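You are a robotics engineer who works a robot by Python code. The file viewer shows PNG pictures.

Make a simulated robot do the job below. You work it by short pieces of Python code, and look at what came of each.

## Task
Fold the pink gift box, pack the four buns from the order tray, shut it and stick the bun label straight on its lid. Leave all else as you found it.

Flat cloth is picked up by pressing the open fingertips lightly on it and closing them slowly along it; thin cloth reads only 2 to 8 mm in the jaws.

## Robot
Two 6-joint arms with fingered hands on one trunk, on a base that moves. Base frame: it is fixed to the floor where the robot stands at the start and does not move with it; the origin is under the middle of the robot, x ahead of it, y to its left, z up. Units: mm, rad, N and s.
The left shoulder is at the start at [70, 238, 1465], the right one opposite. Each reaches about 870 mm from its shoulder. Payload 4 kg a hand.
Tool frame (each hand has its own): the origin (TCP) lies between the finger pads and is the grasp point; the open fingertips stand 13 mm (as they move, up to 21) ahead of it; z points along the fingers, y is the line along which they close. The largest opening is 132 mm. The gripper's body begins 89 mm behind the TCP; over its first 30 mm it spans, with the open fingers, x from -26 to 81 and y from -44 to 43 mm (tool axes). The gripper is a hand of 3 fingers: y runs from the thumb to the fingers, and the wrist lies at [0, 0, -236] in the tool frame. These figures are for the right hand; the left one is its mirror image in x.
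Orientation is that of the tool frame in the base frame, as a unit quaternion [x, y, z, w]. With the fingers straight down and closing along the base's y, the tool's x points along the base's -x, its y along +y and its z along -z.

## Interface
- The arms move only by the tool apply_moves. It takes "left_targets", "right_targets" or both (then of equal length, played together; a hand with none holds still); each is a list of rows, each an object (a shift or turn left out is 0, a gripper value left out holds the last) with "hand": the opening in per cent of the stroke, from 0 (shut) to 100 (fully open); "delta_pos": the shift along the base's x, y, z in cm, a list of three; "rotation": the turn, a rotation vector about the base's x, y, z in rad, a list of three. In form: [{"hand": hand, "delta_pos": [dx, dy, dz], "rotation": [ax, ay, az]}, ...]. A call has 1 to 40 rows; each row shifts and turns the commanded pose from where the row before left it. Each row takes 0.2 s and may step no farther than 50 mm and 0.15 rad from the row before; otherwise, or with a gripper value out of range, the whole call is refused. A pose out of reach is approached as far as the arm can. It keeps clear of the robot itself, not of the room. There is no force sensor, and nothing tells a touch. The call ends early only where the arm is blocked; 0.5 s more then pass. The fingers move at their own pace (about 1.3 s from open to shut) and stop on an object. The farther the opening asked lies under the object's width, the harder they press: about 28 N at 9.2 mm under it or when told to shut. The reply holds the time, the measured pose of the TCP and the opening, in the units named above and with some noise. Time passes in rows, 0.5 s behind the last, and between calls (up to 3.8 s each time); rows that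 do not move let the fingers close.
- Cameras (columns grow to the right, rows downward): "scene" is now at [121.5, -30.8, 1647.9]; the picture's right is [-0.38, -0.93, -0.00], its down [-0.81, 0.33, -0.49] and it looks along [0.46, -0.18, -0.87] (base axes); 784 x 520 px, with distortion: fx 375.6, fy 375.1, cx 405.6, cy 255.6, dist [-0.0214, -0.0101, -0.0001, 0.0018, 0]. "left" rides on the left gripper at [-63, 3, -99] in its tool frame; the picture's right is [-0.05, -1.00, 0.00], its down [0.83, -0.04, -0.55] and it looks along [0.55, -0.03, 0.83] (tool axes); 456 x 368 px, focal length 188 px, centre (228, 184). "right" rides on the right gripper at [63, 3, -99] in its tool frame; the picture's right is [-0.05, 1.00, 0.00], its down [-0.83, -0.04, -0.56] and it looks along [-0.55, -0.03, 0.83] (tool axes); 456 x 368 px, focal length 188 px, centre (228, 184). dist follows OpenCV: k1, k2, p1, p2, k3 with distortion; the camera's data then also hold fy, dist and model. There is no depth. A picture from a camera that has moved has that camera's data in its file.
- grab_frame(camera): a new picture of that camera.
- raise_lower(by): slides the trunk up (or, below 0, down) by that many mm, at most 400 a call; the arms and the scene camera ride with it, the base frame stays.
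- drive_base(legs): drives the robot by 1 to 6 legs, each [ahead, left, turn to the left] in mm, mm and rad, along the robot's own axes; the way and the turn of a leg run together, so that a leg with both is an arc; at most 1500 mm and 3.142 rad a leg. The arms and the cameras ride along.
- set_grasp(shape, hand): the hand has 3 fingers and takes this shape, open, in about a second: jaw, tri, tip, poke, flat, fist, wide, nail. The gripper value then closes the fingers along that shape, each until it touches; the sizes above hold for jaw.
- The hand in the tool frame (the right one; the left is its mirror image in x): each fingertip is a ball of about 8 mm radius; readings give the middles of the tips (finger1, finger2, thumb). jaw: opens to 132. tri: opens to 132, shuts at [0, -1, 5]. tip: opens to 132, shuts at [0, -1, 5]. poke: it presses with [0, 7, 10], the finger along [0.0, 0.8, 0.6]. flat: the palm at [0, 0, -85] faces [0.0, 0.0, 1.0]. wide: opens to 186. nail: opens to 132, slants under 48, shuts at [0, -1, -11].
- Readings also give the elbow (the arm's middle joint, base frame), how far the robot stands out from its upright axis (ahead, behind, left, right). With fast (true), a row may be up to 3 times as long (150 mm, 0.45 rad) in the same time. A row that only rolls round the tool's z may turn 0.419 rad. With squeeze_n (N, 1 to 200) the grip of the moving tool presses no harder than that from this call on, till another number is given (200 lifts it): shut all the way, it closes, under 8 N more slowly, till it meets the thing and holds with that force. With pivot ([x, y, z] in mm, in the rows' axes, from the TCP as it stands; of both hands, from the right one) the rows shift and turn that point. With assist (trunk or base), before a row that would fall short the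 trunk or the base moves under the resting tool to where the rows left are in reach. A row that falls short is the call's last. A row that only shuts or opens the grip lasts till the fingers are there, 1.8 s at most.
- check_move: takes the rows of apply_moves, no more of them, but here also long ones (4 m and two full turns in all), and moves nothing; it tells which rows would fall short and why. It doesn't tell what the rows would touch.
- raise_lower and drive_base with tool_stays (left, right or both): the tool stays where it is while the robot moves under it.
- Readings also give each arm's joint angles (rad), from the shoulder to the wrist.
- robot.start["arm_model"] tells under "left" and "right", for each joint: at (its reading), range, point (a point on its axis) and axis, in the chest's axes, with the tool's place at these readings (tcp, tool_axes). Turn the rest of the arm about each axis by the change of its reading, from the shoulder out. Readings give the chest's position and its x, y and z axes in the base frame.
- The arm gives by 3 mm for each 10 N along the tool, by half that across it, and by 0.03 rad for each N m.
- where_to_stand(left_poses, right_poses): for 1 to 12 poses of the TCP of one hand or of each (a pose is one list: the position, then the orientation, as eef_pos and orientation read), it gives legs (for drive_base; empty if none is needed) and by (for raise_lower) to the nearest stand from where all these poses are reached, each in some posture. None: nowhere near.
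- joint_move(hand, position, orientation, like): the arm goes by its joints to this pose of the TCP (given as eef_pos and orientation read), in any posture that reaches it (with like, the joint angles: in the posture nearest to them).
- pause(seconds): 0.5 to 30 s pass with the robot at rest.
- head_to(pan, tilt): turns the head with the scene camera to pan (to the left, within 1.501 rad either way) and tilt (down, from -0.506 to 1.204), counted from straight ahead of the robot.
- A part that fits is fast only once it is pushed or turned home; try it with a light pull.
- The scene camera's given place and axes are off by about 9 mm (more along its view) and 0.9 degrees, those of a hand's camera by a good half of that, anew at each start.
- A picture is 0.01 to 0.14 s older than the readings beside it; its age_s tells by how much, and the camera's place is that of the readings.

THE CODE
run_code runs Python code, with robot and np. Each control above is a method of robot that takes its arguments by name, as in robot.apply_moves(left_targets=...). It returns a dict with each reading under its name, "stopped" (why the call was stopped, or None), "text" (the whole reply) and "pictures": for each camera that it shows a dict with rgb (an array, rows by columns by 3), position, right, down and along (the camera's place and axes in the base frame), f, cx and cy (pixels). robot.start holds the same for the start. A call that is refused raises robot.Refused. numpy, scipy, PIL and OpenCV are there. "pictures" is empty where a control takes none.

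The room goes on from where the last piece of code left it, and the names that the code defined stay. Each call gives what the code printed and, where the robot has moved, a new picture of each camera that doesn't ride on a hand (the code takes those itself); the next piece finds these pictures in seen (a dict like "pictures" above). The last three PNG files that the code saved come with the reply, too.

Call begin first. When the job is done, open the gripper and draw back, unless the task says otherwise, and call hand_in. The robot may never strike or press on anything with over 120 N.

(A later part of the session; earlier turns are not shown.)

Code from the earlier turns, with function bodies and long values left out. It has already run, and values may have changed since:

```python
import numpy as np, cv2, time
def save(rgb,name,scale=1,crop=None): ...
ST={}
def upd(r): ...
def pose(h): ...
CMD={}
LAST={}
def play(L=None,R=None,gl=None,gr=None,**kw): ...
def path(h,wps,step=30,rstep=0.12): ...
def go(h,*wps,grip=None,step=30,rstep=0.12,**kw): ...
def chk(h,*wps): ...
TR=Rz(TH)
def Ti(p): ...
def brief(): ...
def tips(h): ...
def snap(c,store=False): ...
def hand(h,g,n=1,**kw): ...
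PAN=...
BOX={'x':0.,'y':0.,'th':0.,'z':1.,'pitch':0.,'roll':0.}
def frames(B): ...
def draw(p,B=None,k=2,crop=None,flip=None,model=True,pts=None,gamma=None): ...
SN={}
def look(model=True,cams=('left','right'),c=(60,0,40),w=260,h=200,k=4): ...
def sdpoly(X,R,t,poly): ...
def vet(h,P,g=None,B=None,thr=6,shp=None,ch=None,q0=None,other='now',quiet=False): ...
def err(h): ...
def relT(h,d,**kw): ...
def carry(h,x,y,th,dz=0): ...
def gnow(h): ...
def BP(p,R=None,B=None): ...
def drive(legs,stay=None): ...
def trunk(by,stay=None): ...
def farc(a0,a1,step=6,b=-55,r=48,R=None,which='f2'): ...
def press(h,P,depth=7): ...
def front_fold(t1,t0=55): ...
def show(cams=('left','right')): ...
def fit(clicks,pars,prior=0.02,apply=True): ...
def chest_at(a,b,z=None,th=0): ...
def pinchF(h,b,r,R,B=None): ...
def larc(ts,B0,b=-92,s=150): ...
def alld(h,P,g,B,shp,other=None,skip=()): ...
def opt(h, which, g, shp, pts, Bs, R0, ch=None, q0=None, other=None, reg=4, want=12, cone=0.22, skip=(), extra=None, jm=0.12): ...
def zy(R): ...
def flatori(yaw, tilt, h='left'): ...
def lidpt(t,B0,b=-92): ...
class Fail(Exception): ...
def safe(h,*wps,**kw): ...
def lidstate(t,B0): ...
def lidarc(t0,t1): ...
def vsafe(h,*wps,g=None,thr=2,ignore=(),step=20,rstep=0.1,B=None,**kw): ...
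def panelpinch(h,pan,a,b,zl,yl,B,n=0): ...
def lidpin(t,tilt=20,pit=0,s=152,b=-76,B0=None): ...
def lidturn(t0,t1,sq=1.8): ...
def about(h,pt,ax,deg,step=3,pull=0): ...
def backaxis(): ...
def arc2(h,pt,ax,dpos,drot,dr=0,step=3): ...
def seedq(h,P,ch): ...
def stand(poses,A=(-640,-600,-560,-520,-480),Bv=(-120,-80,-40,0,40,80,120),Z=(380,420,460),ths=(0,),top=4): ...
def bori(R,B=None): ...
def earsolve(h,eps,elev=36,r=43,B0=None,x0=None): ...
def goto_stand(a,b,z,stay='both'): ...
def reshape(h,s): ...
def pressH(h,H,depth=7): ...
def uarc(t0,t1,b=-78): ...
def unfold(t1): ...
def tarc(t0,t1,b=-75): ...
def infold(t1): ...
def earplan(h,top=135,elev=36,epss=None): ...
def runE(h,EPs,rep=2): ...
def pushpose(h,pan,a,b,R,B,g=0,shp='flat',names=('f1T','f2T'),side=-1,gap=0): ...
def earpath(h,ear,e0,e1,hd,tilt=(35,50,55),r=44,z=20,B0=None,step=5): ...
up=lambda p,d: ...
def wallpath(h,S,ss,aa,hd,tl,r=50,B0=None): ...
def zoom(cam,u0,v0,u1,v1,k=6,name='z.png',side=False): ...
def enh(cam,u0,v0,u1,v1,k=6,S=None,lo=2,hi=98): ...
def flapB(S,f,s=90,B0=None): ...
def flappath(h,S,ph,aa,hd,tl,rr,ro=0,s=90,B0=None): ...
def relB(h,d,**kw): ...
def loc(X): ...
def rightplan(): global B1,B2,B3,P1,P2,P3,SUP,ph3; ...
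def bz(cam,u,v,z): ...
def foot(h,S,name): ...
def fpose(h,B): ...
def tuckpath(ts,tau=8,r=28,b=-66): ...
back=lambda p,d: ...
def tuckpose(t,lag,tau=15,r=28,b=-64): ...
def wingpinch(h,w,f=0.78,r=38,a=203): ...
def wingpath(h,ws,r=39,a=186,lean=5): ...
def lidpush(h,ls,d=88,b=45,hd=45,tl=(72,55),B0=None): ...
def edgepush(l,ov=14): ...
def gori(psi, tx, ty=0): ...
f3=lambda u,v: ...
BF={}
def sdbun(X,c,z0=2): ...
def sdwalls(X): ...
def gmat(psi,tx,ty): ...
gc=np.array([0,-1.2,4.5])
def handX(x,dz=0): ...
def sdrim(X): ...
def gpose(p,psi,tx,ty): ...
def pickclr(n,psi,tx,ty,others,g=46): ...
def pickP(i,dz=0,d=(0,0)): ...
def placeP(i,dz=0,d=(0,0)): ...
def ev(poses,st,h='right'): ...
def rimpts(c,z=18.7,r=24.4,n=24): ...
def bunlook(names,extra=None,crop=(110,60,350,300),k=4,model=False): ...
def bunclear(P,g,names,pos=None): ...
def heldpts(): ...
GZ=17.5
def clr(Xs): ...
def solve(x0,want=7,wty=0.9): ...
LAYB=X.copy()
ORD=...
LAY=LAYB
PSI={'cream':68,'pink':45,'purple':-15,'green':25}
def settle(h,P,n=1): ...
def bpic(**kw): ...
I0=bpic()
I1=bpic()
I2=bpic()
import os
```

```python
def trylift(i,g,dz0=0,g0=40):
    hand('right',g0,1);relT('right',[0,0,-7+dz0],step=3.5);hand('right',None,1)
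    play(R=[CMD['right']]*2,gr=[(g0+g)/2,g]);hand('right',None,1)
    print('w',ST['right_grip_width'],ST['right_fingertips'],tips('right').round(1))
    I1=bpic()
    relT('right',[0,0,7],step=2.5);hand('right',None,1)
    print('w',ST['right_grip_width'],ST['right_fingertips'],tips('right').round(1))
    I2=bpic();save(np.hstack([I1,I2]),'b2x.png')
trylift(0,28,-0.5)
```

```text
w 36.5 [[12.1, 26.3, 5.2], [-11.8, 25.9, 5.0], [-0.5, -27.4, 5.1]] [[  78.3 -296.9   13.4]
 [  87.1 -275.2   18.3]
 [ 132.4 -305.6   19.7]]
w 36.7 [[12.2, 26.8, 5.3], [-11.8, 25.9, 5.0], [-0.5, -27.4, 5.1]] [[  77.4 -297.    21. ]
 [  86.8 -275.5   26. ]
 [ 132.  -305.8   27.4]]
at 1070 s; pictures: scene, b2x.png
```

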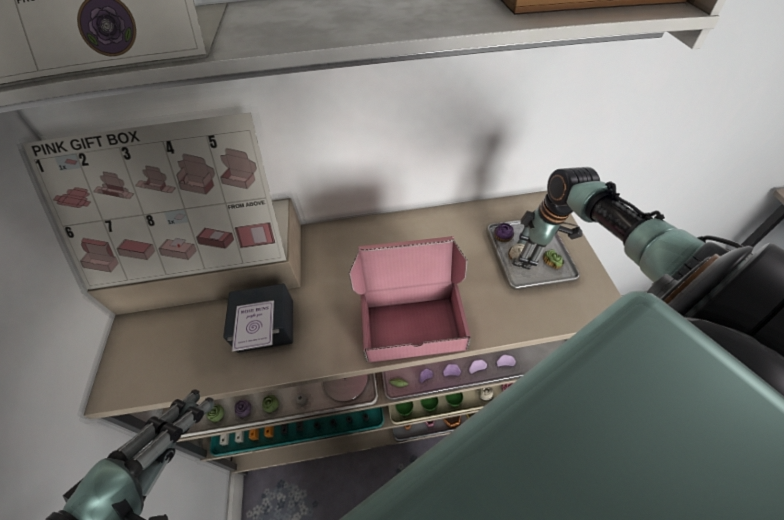

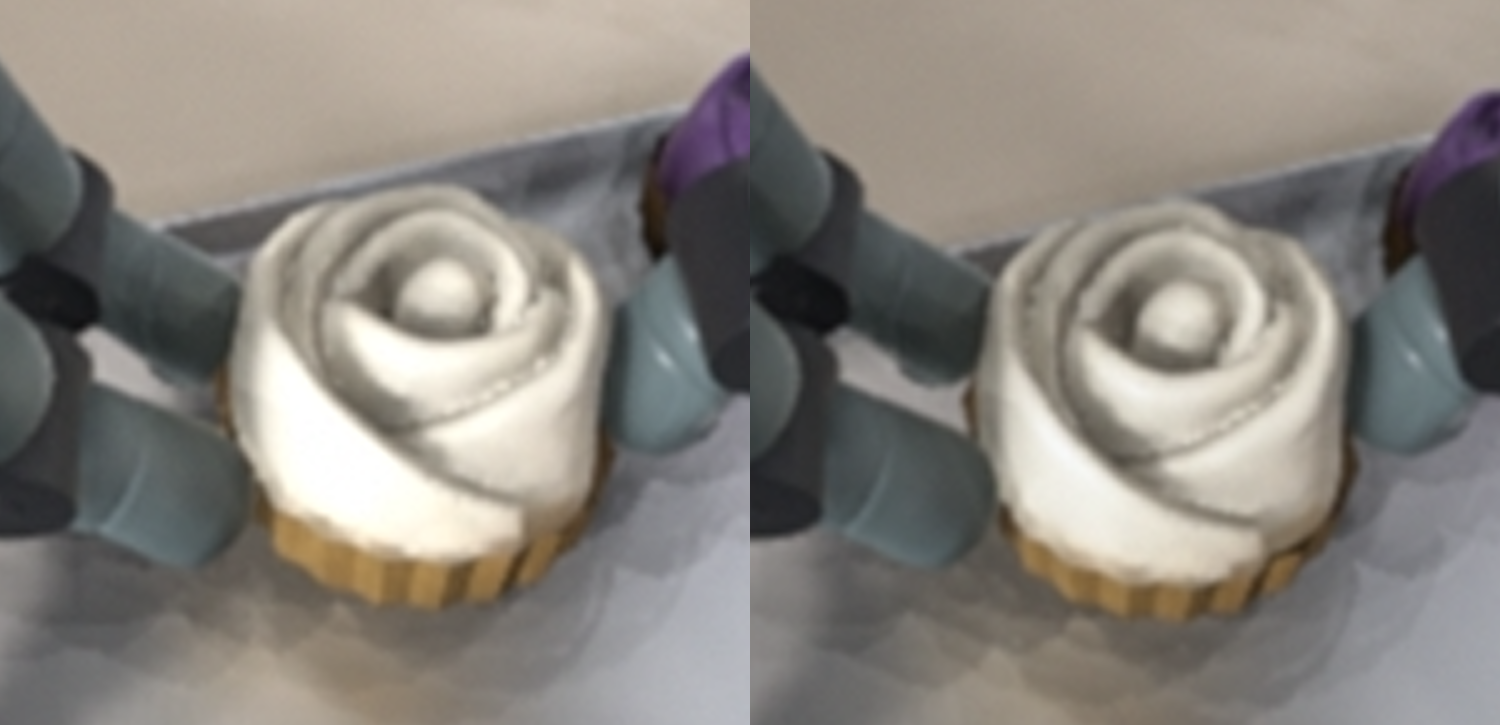

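```python
I1=bpic()
relT('right',[0,0,4],step=2);hand('right',None,1);I2=bpic()
upd(robot.pause(seconds=3));I3=bpic()
print('w',ST['right_grip_width'],ST['right_fingertips'],tips('right').round(1))
save(np.hstack([I1,I2,I3]),'b3x.png',scale=0.8)
```

```text
w 36.7 [[12.2, 26.8, 5.3], [-11.8, 25.9, 5.0], [-0.5, -27.4, 5.1]] [[  77.6 -296.2   24.7]
 [  87.  -274.6   29.7]
 [ 132.2 -305.    31.1]]
at 1075 s; pictures: scene, b3x.png
```

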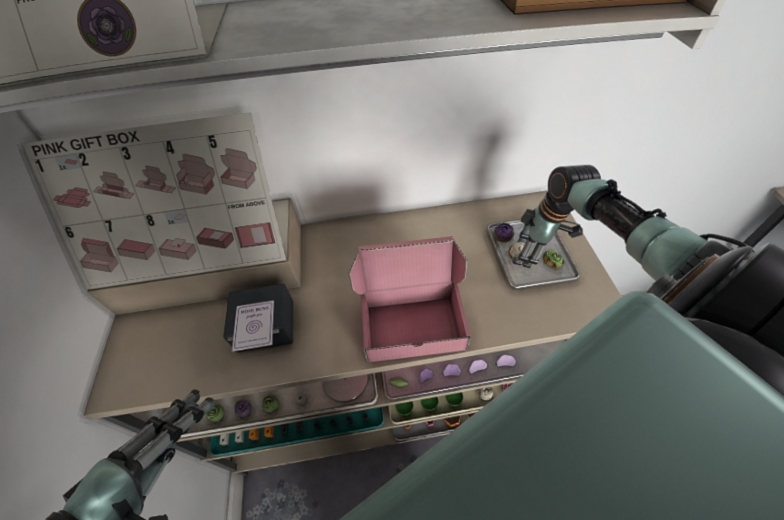

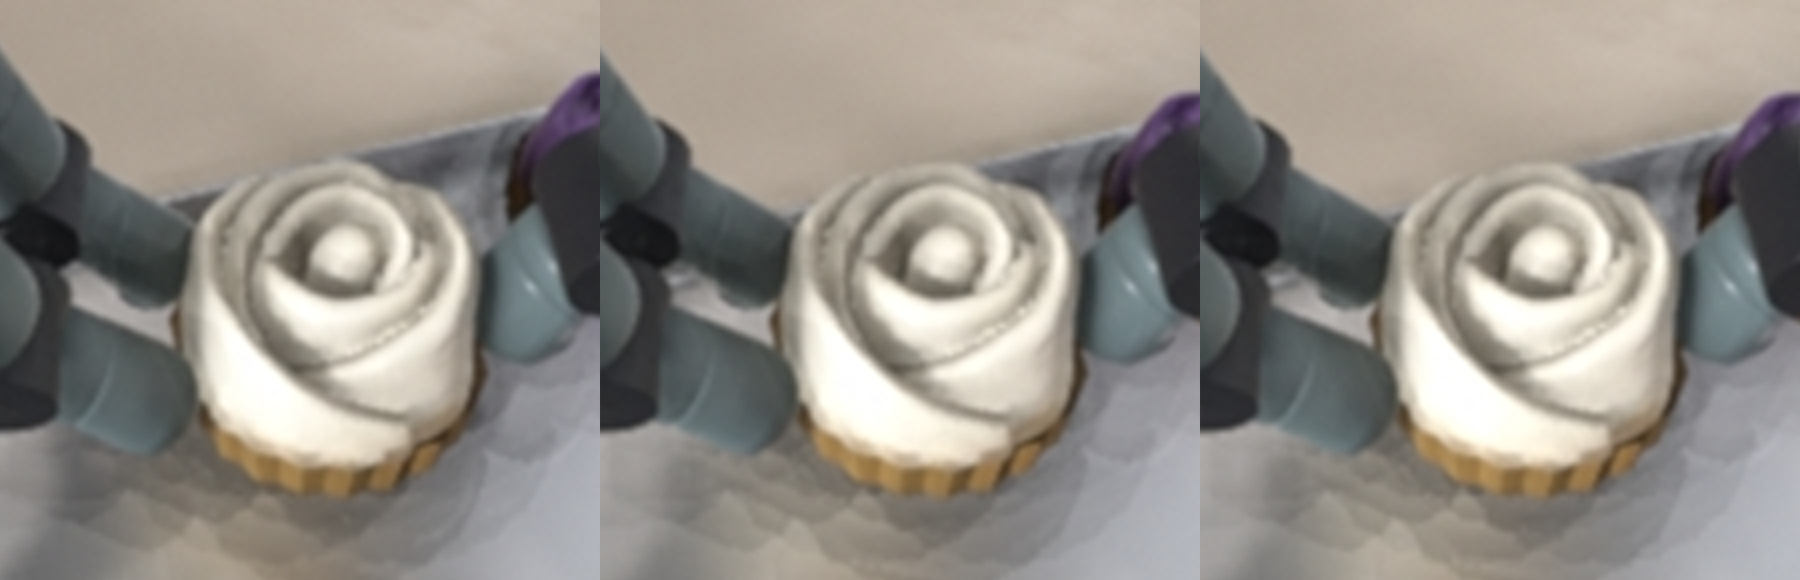

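```python
def carrywps(i,top=70,low=28):
    x=LAY[i];g=lambda a,b,dz,f=1:gpose(BP([a,b,GZ+1+dz]),(x[2]+BOX['th'])*f+PSI[ORD[i]]*(1-f),*x[3:])
    return [g(40,-235,low+6,0.3),g(-22,-175,top-8,0.9),g(-24,-120,top),g(min(x[0],-5),x[1]*0.9,top),g(x[0]-(5 if x[0]>0 else -3),x[1],top-28),placeP(i,14)]
def heldclear(P):
    w={};F=frames(BOX)
    for p in P:
        c=Ti(p[0]+p[1].apply(gc));X=np.r_[rimpts(c,c[2]-4,24.5),rimpts(c,c[2]-20.5,20),rimpts(c,c[2]+15,17)]
        for k in('F','B','sR','pR','iR','iL','wR','lid'):
            w[k]=min(w.get(k,99),round(float(sdpoly(X,*F[k],PAN[k][3]).min()),1))
        w['rim']=min(w.get('rim',99),round(float(sdrim(X).min()),1))
    return w
wps=[pickP(0,28)]+carrywps(0)
P=path('right',wps,10,0.05)
vet('right',P,27,thr=20);print(heldclear(P),bunclear(P,27,['pink','purple','green']));print(chk('right',*wps)[:200])
```

```text
right n 56 ikerr 0.2 margin [0.56 0.24 0.36 1.72 0.17 0.31] dq 0.09 qend [-0.02  0.12  1.77 -0.06 -1.65 -0.9 ] {'sR': (11.1, 'f1T', 36), 'pR': (11.1, 'f1T', 36), 'iR': (11.4, 'f1T', 37), 'eFR': (17.1, 'f1T', 36), 'B': (7.4, 'f2D', 55), 'lid': (9.4, 'f2M', 55), 'table': (19.7, 'f1T', 55), 'base': (17.6, 'f1T', 55), 'eBR': (18.1, 'thM', 55)}
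{'F': 22.6, 'B': 9.1, 'sR': 5.2, 'pR': 4.9, 'iR': 4.9, 'iL': 99, 'wR': 35.0, 'lid': 15.2, 'rim': 15.9} [22.8 23.5]
every row is in reach
right fingertips at the last pose, as now bent (base frame): [[508.0, -332.0, 877.0], [530.0, -340.0, 883.0], [501.0, -387.0, 884.0]]
at 1075 s; pictures: scene
```

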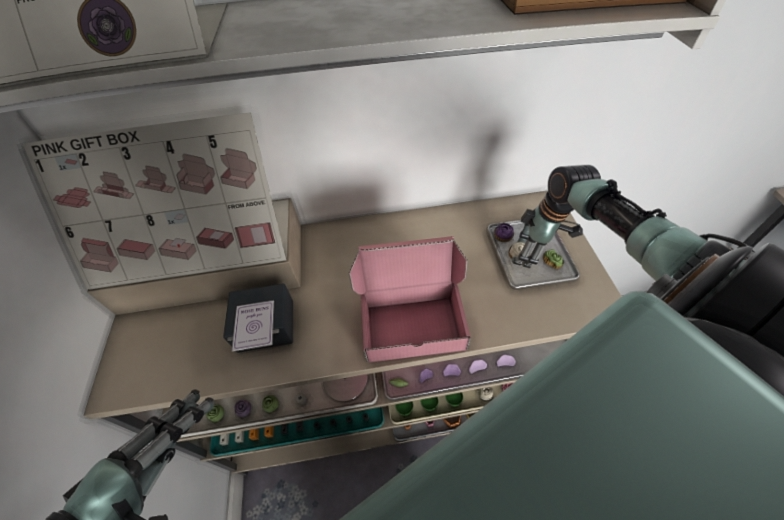

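```python
hand('right',25,1);hand('right',None,1);print(ST['right_grip_width'])
wps=[pickP(0,28)]+carrywps(0,top=77)
safe('right',*wps[:3],step=8,rstep=0.05);I1=bpic()
safe('right',*wps[3:],step=7,rstep=0.05);print(settle('right',wps[-1]));I2=bpic()
save(np.hstack([I1,I2]),'b2x.png')
look(cams=('right',),c=(20,-10,30),w=200,h=160,k=5)
```

```text
25.8
[-1.4  0.3 -0.9]
at 1093 s; pictures: scene, b2x.png, s.png, h.png
```

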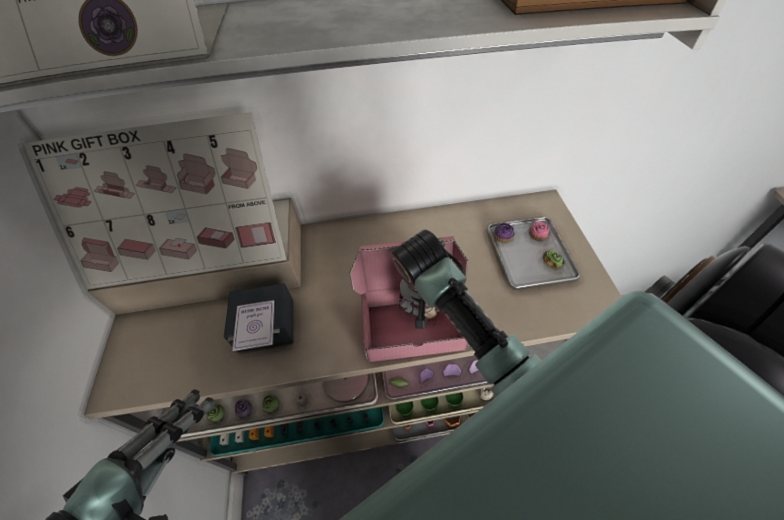

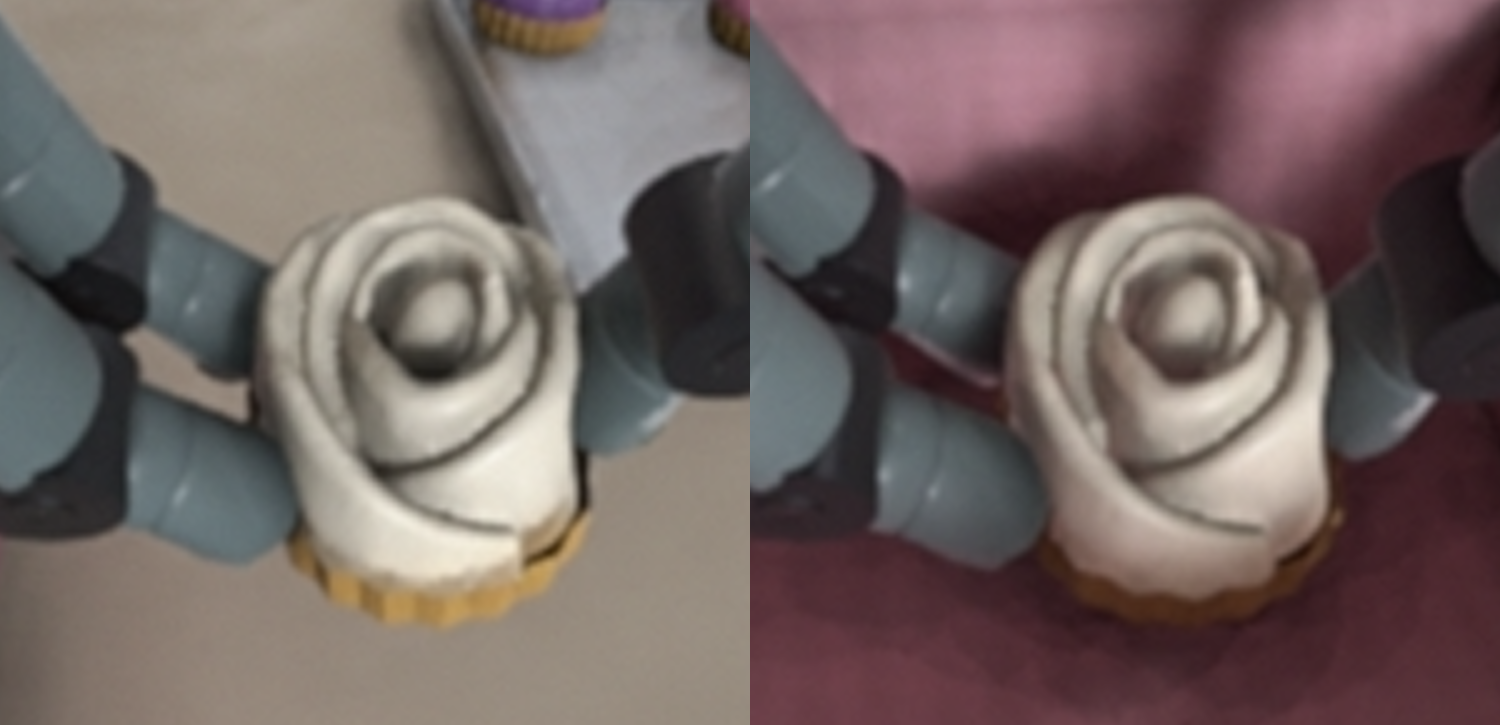

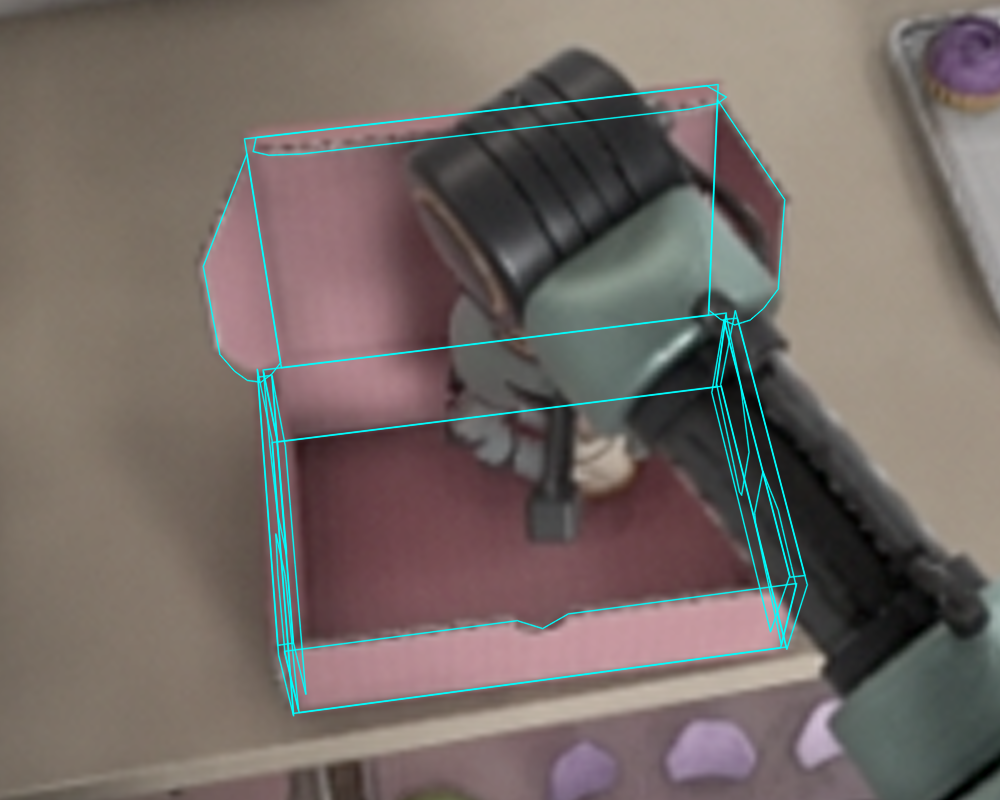

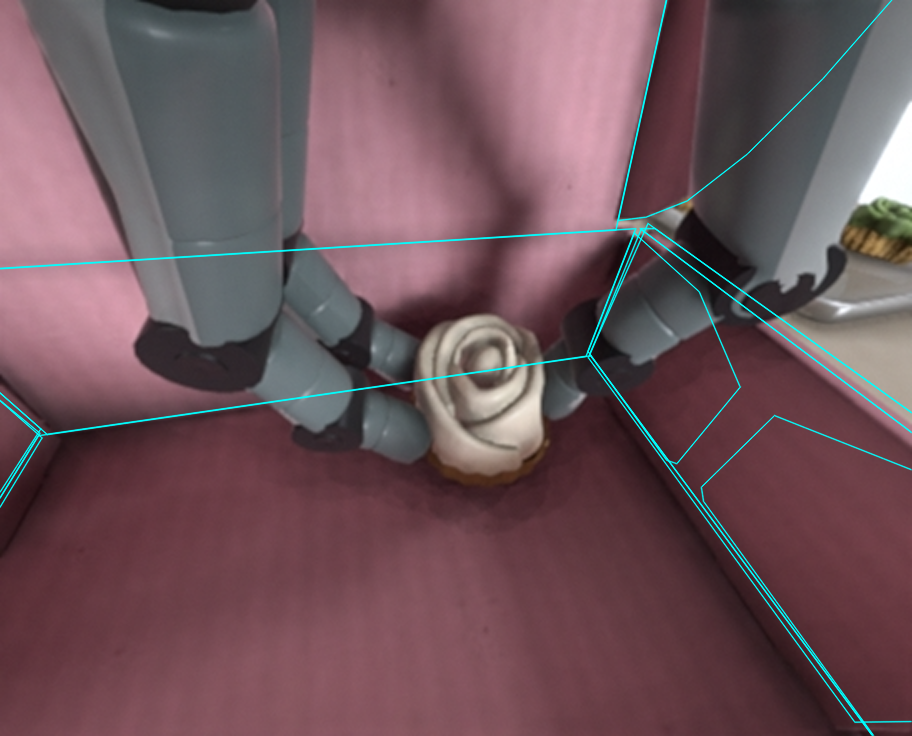

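```python
print(ST['right_grip_width'],ST['right_fingertips'])
off=CMD['right'][0]-wps[-1][0]
Pp=placeP(0,2.5);go('right',(Pp[0]+off,Pp[1]),step=4);hand('right',None,1)
print(ST['right_grip_width'],loc(tips('right')).round(1))
play(R=[CMD['right']]*2,gr=[33,40]);hand('right',None,2)
print(ST['right_grip_width'],ST['right_fingertips'],err('right').round(1))
I1=bpic()
upd(robot.pause(seconds=3));I2=bpic()
save(np.hstack([I0,I1,I2]),'b3x.png',scale=0.8)
```

```text
26.5 [[11.7, 20.5, 5.9], [-12.2, 21.1, 4.9], [-0.6, -21.3, 3.7]]
26.4 [[ 21.8 -13.8  16.5]
 [ 44.8 -17.6  22.1]
 [ 24.7 -56.7  24. ]]
52.3 [[12.4, 34.6, 4.9], [-12.0, 34.0, 5.3], [0.3, -36.2, 3.2]] [-1.9  1.2 -0.5]
at 1099 s; pictures: scene, b3x.png
```

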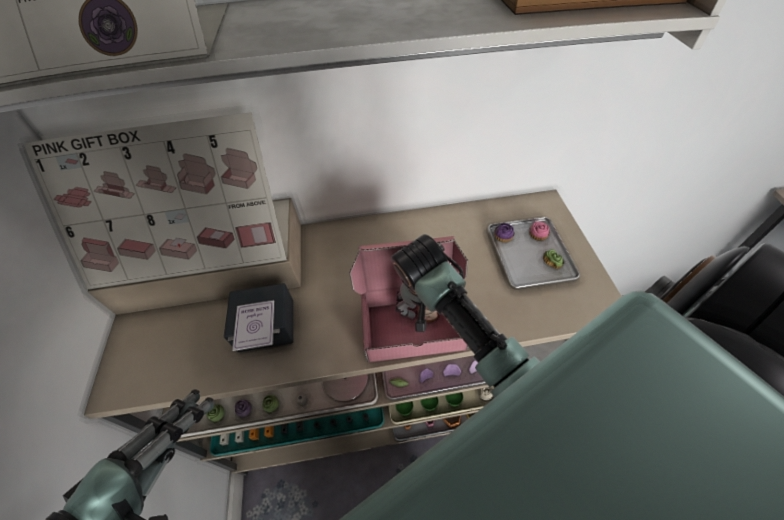

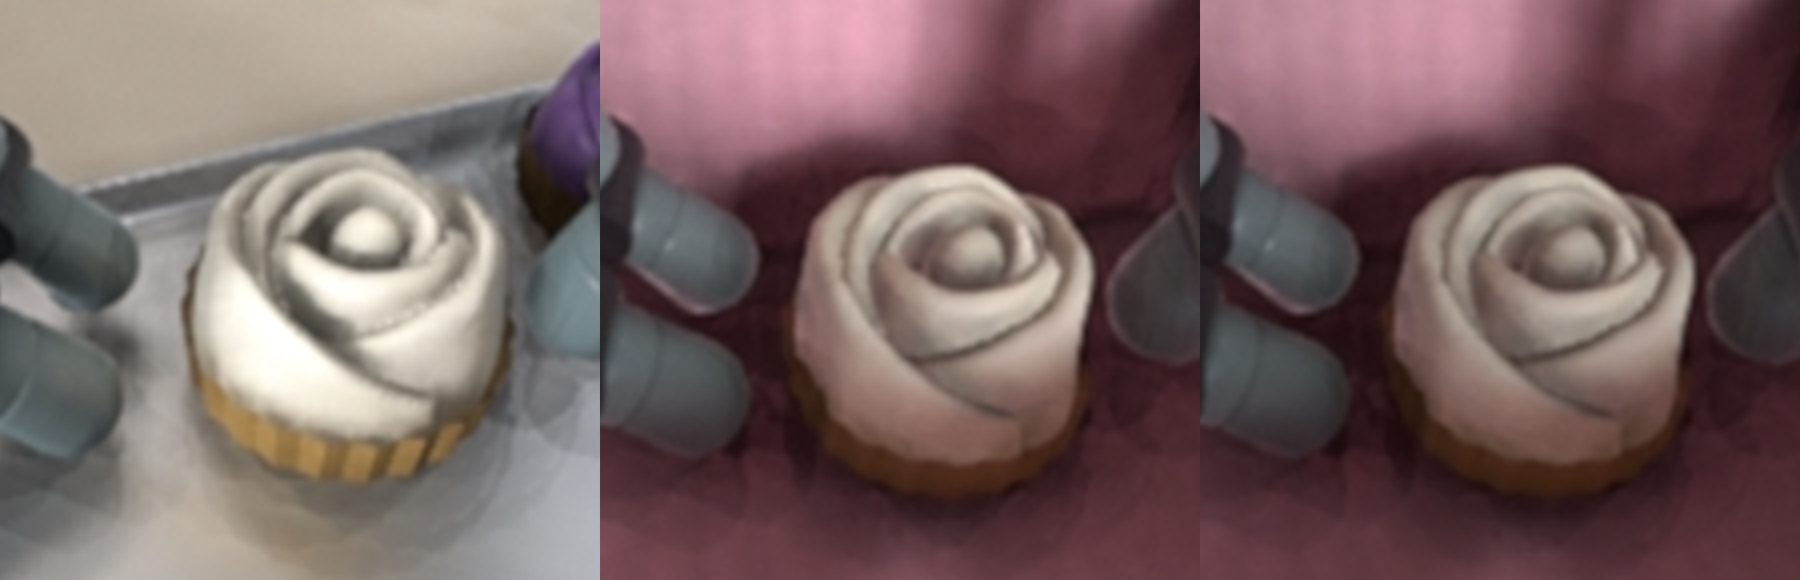

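```python
def leave(i,g=40):
    c0=CMD['right'];x=LAY[i];cw=carrywps(i,top=70)
    wps=[up(c0,[-1,0,22]),up(c0,[-5 if x[0]>0 else 2,0,42]),cw[3],cw[2],cw[1]]
    return wps
wps=leave(0);vet('right',path('right',wps,10,0.05),40,thr=12)
safe('right',*wps[:2],step=8);IA=bpic();safe('right',*wps[2:4],step=20)
look(cams=(),c=(20,-10,30),w=200,h=160,k=5)
wps=[wps[4],pickP(1,65,(-70,110)),pickP(1,55,(-10,15)),pickP(1,32)]
P=path('right',wps,10,0.05);vet('right',P,44,thr=20);print(bunclear(P,44,['pink','purple','green']))
vsafe('right',*wps[:3],thr=8,step=25,g=44);safe('right',wps[3],step=12);hand('right',None,2)
brief();bunlook(['pink','purple'],crop=(60,20,400,330),k=3)
```

```text
right n 25 ikerr 0.2 margin [0.67 0.24 0.36 2.29 0.17 2.08] dq 0.07 qend [-0.48  0.9   2.14  0.57 -1.42 -0.58] {'B': (6.4, 'f2D', 0), 'eBR': (12.0, 'thM', 0), 'lid': (7.6, 'f2D', 2), 'pR': (8.1, 'thM', 0), 'iR': (8.1, 'thM', 0), 'sR': (9.6, 'f1T', 21)}
right n 39 ikerr 0.2 margin [0.68 0.71 0.29 1.88 0.31 0.39] dq 0.1 qend [ 0.45  0.84  0.64  0.85 -1.22 -2.61] {'eFR': (14.7, 'f1T', 2), 'sR': (8.6, 'f1T', 2), 'pR': (8.6, 'f1T', 2), 'iR': (9.2, 'f1T', 1)}
[35.4 14.8]
right n 17 ikerr 0.1 margin [0.68 0.77 0.37 1.88 0.35 0.55] dq 0.19 qend [ 0.29  0.9   0.9   0.93 -1.28 -2.45] {}
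l [-231.4  319.5  234.5] z [ 0.76 -0.44 -0.47] y [ 0.41 -0.24  0.88] w 0.0 err [ 0.3  0.2 -0.2] 0.002 j [-0.48  0.46  2.39  1.09 -0.97 -0.74]
r [ 165.8 -372.7   54.7] z [ 0.15  0.05 -0.99] y [-0.7   0.71 -0.07] w 57.4 err [-0.7 -1.2 -0.7] 0.006 j [ 0.38  0.87  0.73  0.9  -1.22 -2.56]
at 1109 s; pictures: scene, s.png, b.png
```

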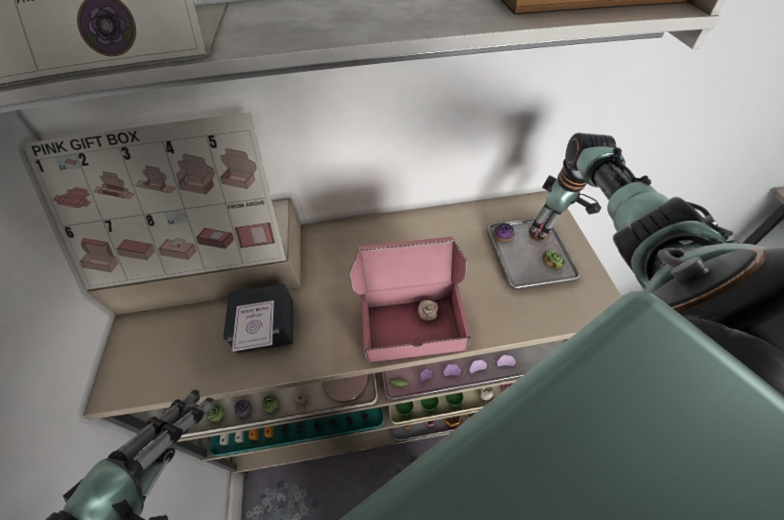

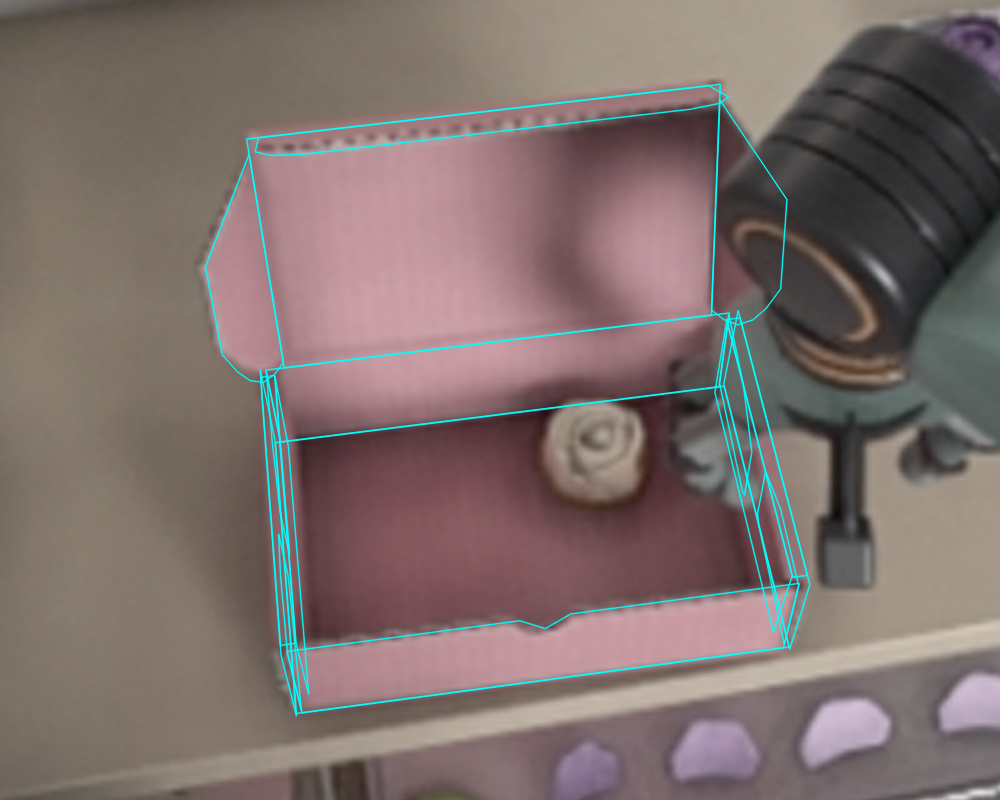

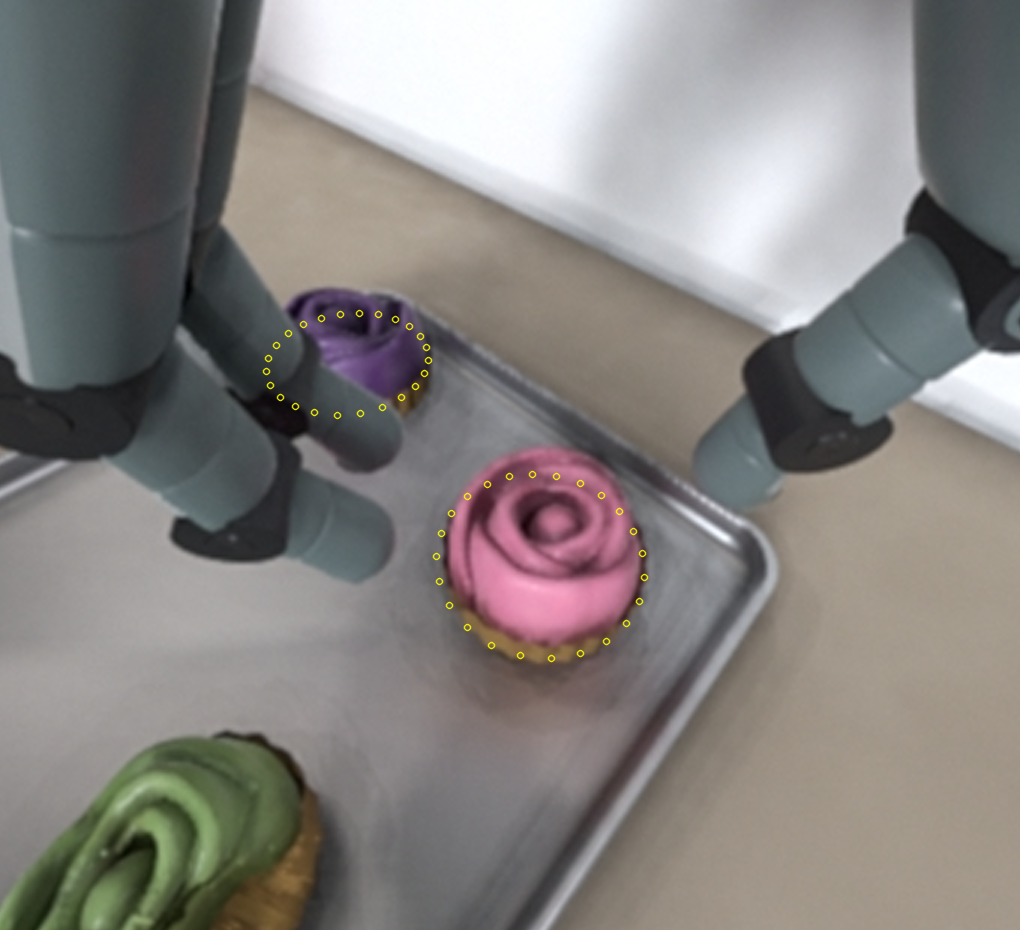

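```python
BF['pink']=BF['pink']+[1.9,1.3]
def pick(i,g,dz=0):
    safe('right',pickP(i,12+dz),pickP(i,dz),step=7)
    print(settle('right',pickP(i,dz)),tips('right').round(1))
    I0=bpic()
    play(R=[CMD['right']]*2,gr=[g+6,g]);hand('right',None,1)
    print('w',ST['right_grip_width'],ST['right_fingertips'])
    I1=bpic()
    relT('right',[0,0,10],step=2.5);hand('right',None,1)
    print('w',ST['right_grip_width'],tips('right').round(1))
    I2=bpic();save(np.hstack([I0,I1,I2]),'b3x.png',scale=0.8);return I0
IP=pick(1,27,-0.5)
```

```text
[-0.2  0.1  0. ] [[ 134.6 -352.7   13.8]
 [ 150.8 -334.8   17.1]
 [ 195.4 -397.2   21.7]]
w 15.5 [[12.1, 17.9, 5.8], [-11.9, 16.4, 6.6], [0.3, -16.6, 4.7]]
w 15.5 [[ 148.8 -365.5   24.2]
 [ 166.6 -349.6   27. ]
 [ 181.1 -381.6   29.4]]
at 1116 s; pictures: scene, b3x.png
```

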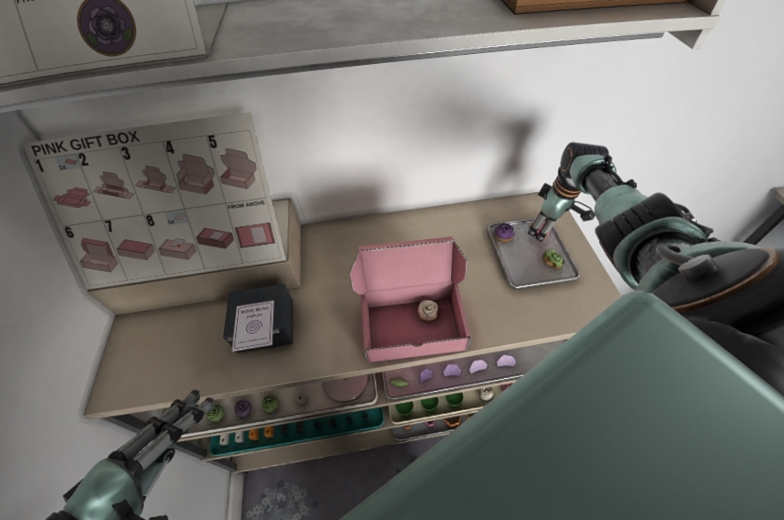

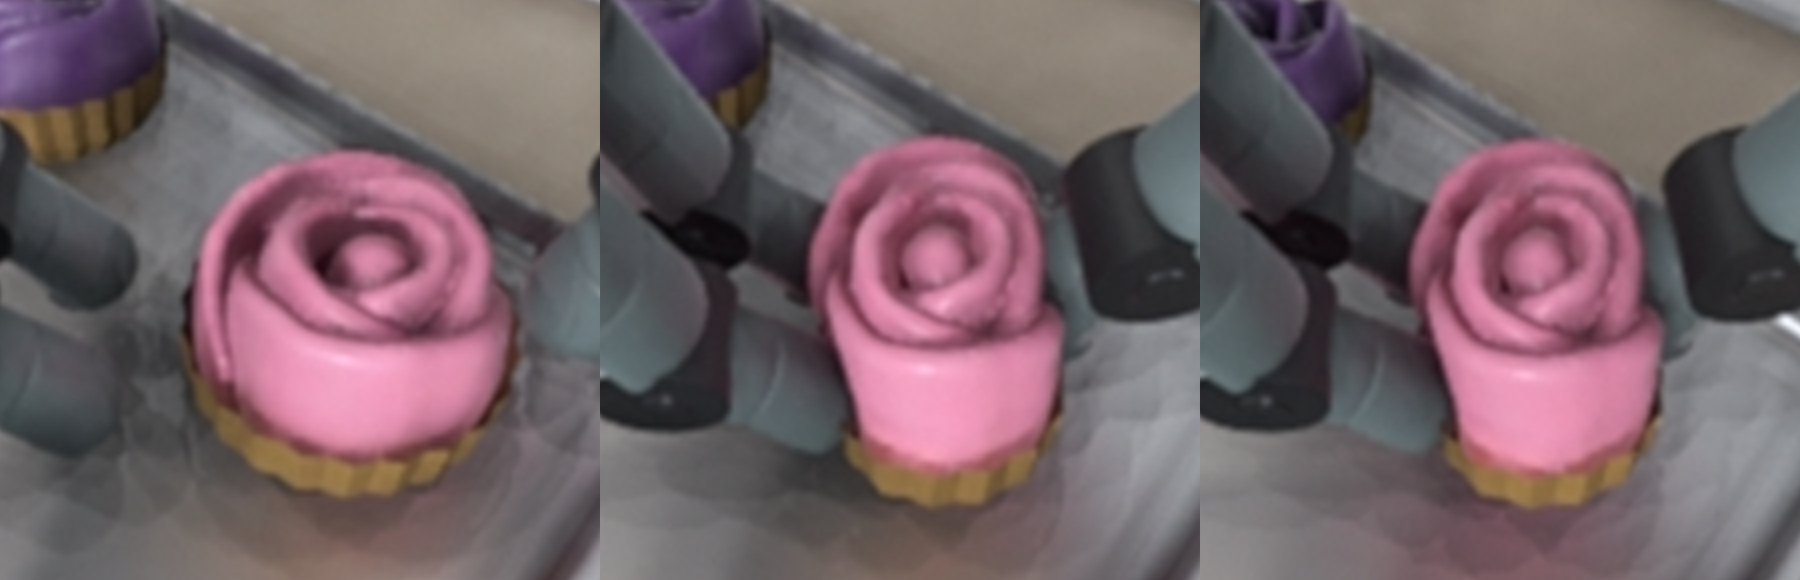

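```python
P=path('right',[up(CMD['right'],[0,0,-9.5])],5)
play(R=P+[P[-1]]*2,gr=[32,38,44,44]);hand('right',None,1)
print('w',ST['right_grip_width'],ST['right_fingertips'],tips('right').round(1))
I1=bpic();upd(robot.pause(seconds=5));I2=bpic()
save(np.hstack([IP,I1,I2]),'b3x.png',scale=0.8)
print(LAST['r']['text'][:1500])
```

```text
w 58.4 [[12.8, 38.5, 5.2], [-12.3, 35.8, 5.2], [0.3, -38.6, 3.4]] [[ 131.6 -350.7   13.5]
 [ 151.  -335.    17.3]
 [ 194.1 -396.7   22.3]]
clock: 1118.5
left_eef_pos: [316.6, 23.7, 1084.4]
left_orientation: [0.762, 0.394, 0.235, 0.458]
left_grip_width: 0.0
left_shape: flat
left_fingertips: [[-11.7, 22.0, 15.7], [12.3, 23.2, 16.0], [-0.1, 26.6, -1.3]]
left_joint angles: [-0.475, 0.459, 0.0, 2.389, 1.093, -0.972, -0.745]
left_elbow: [-164.7, 133.0, 1137.8]
right_eef_pos: [650.4, -699.9, 873.1]
right_orientation: [-0.339, 0.937, -0.007, 0.08]
right_grip_width: 58.4
right_shape: jaw
right_fingertips: [[12.8, 38.5, 5.2], [-12.3, 35.8, 5.2], [0.3, -38.6, 3.4]]
right_joint angles: [0.504, 0.796, 0.0, 0.501, 0.82, -1.133, -2.676]
right_elbow: [347.7, -582.7, 1227.4]
right joints allow a turn about the tool's z of: [5.585, -0.349]
trunk travel left (down, up): [-853.0, 87.0]
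robot x, y, heading: [-5.9, -216.3, 0.345]
stands out: [479.0, 270.0, 450.0, 750.0]
chest position: [-1.9, -215.2, 1406.4]
chest axes: [[0.9405, 0.3397, -0.0012], [-0.3397, 0.9405, 0.0005], [0.0013, -0.0001, 1.0]]
head pan, tilt: [-0.602, 0.901]
at 1124 s; pictures: scene, b3x.png
```

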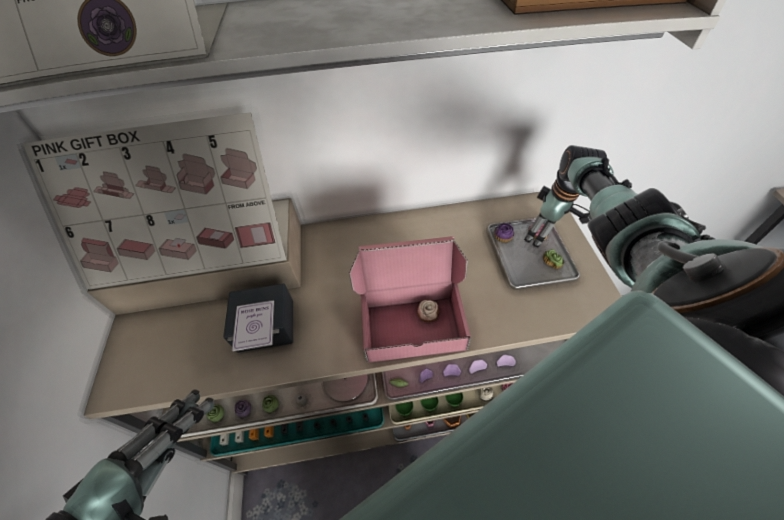

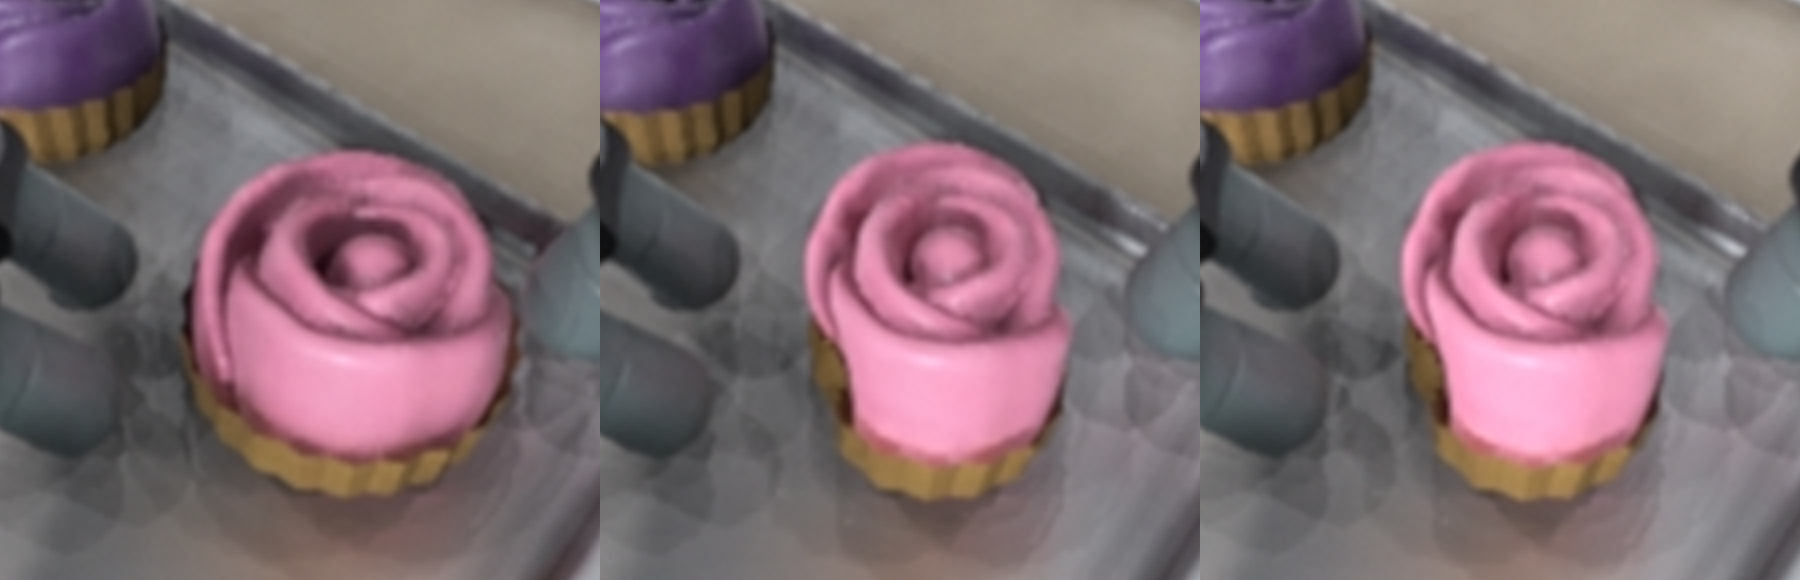

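```python
log=[]
for g in(34,30,27,24,21):
    hand('right',g,1,squeeze_n=1);w=ST['right_grip_width'];log.append((g,round(g*1.32,1),w,[t[1] for t in ST['right_fingertips']]))
    if w<g*1.32-2 or w>g*1.32+2: break
for l in log: print(l)
I1=bpic();save(np.hstack([I2,I1]),'b2x.png')
```

```text
(34, 44.9, 46.2, [33.0, 31.0, -31.0])
(30, 39.6, 40.5, [27.4, 27.9, -29.2])
(27, 35.6, 38.3, [26.1, 26.7, -27.7])
at 1126 s; pictures: scene, b2x.png
```

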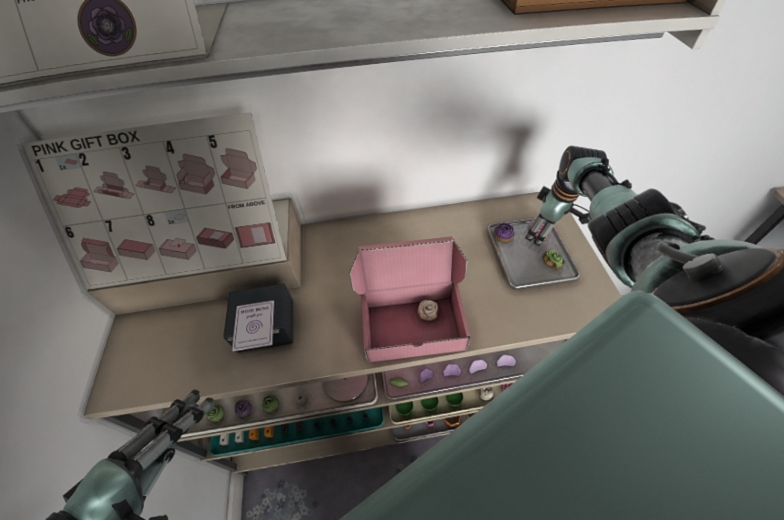

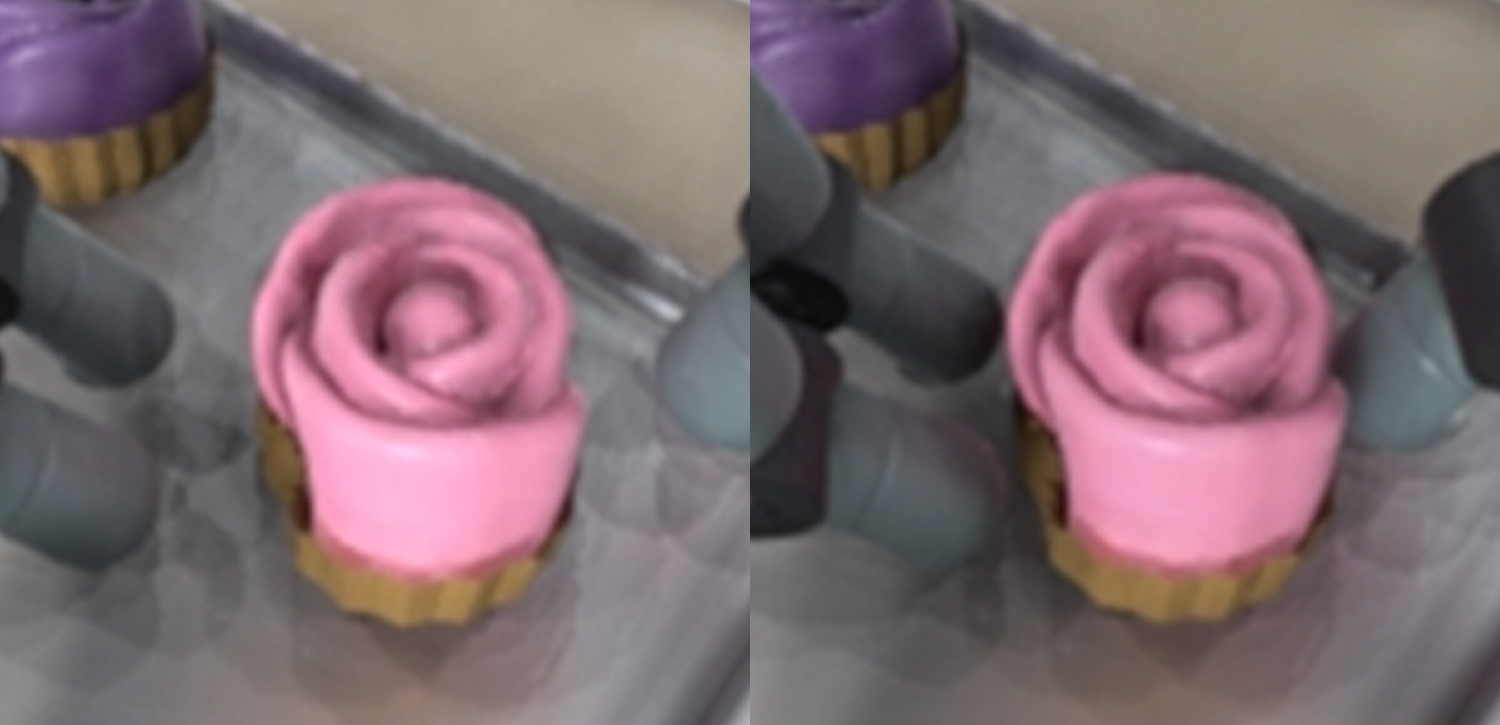

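```python
def creep(gs,floor,waits=2,sq=1):
    for g in gs:
        ws=[]
        for k in range(waits+1):
            hand('right',g if k==0 else None,1,squeeze_n=sq);w=ST['right_grip_width'];ws.append(w)
            if w<floor:
                hand('right',44,1);print('ABORT',g,ws);return False
        print(g,round(g*1.32,1),ws,[t[1] for t in ST['right_fingertips']])
        if w>g*1.32+2.5 or w<g*1.32-2: return True
    return True
creep((24,21,18),19)
I1=bpic();save(np.hstack([I2,I1]),'b2x.png')
```

```text
24 31.7 [34.0, 34.0, 33.9] [24.0, 24.3, -26.4]
21 27.7 [33.9, 33.8, 33.8] [23.0, 24.3, -26.4]
at 1136 s; pictures: scene, b2x.png
```

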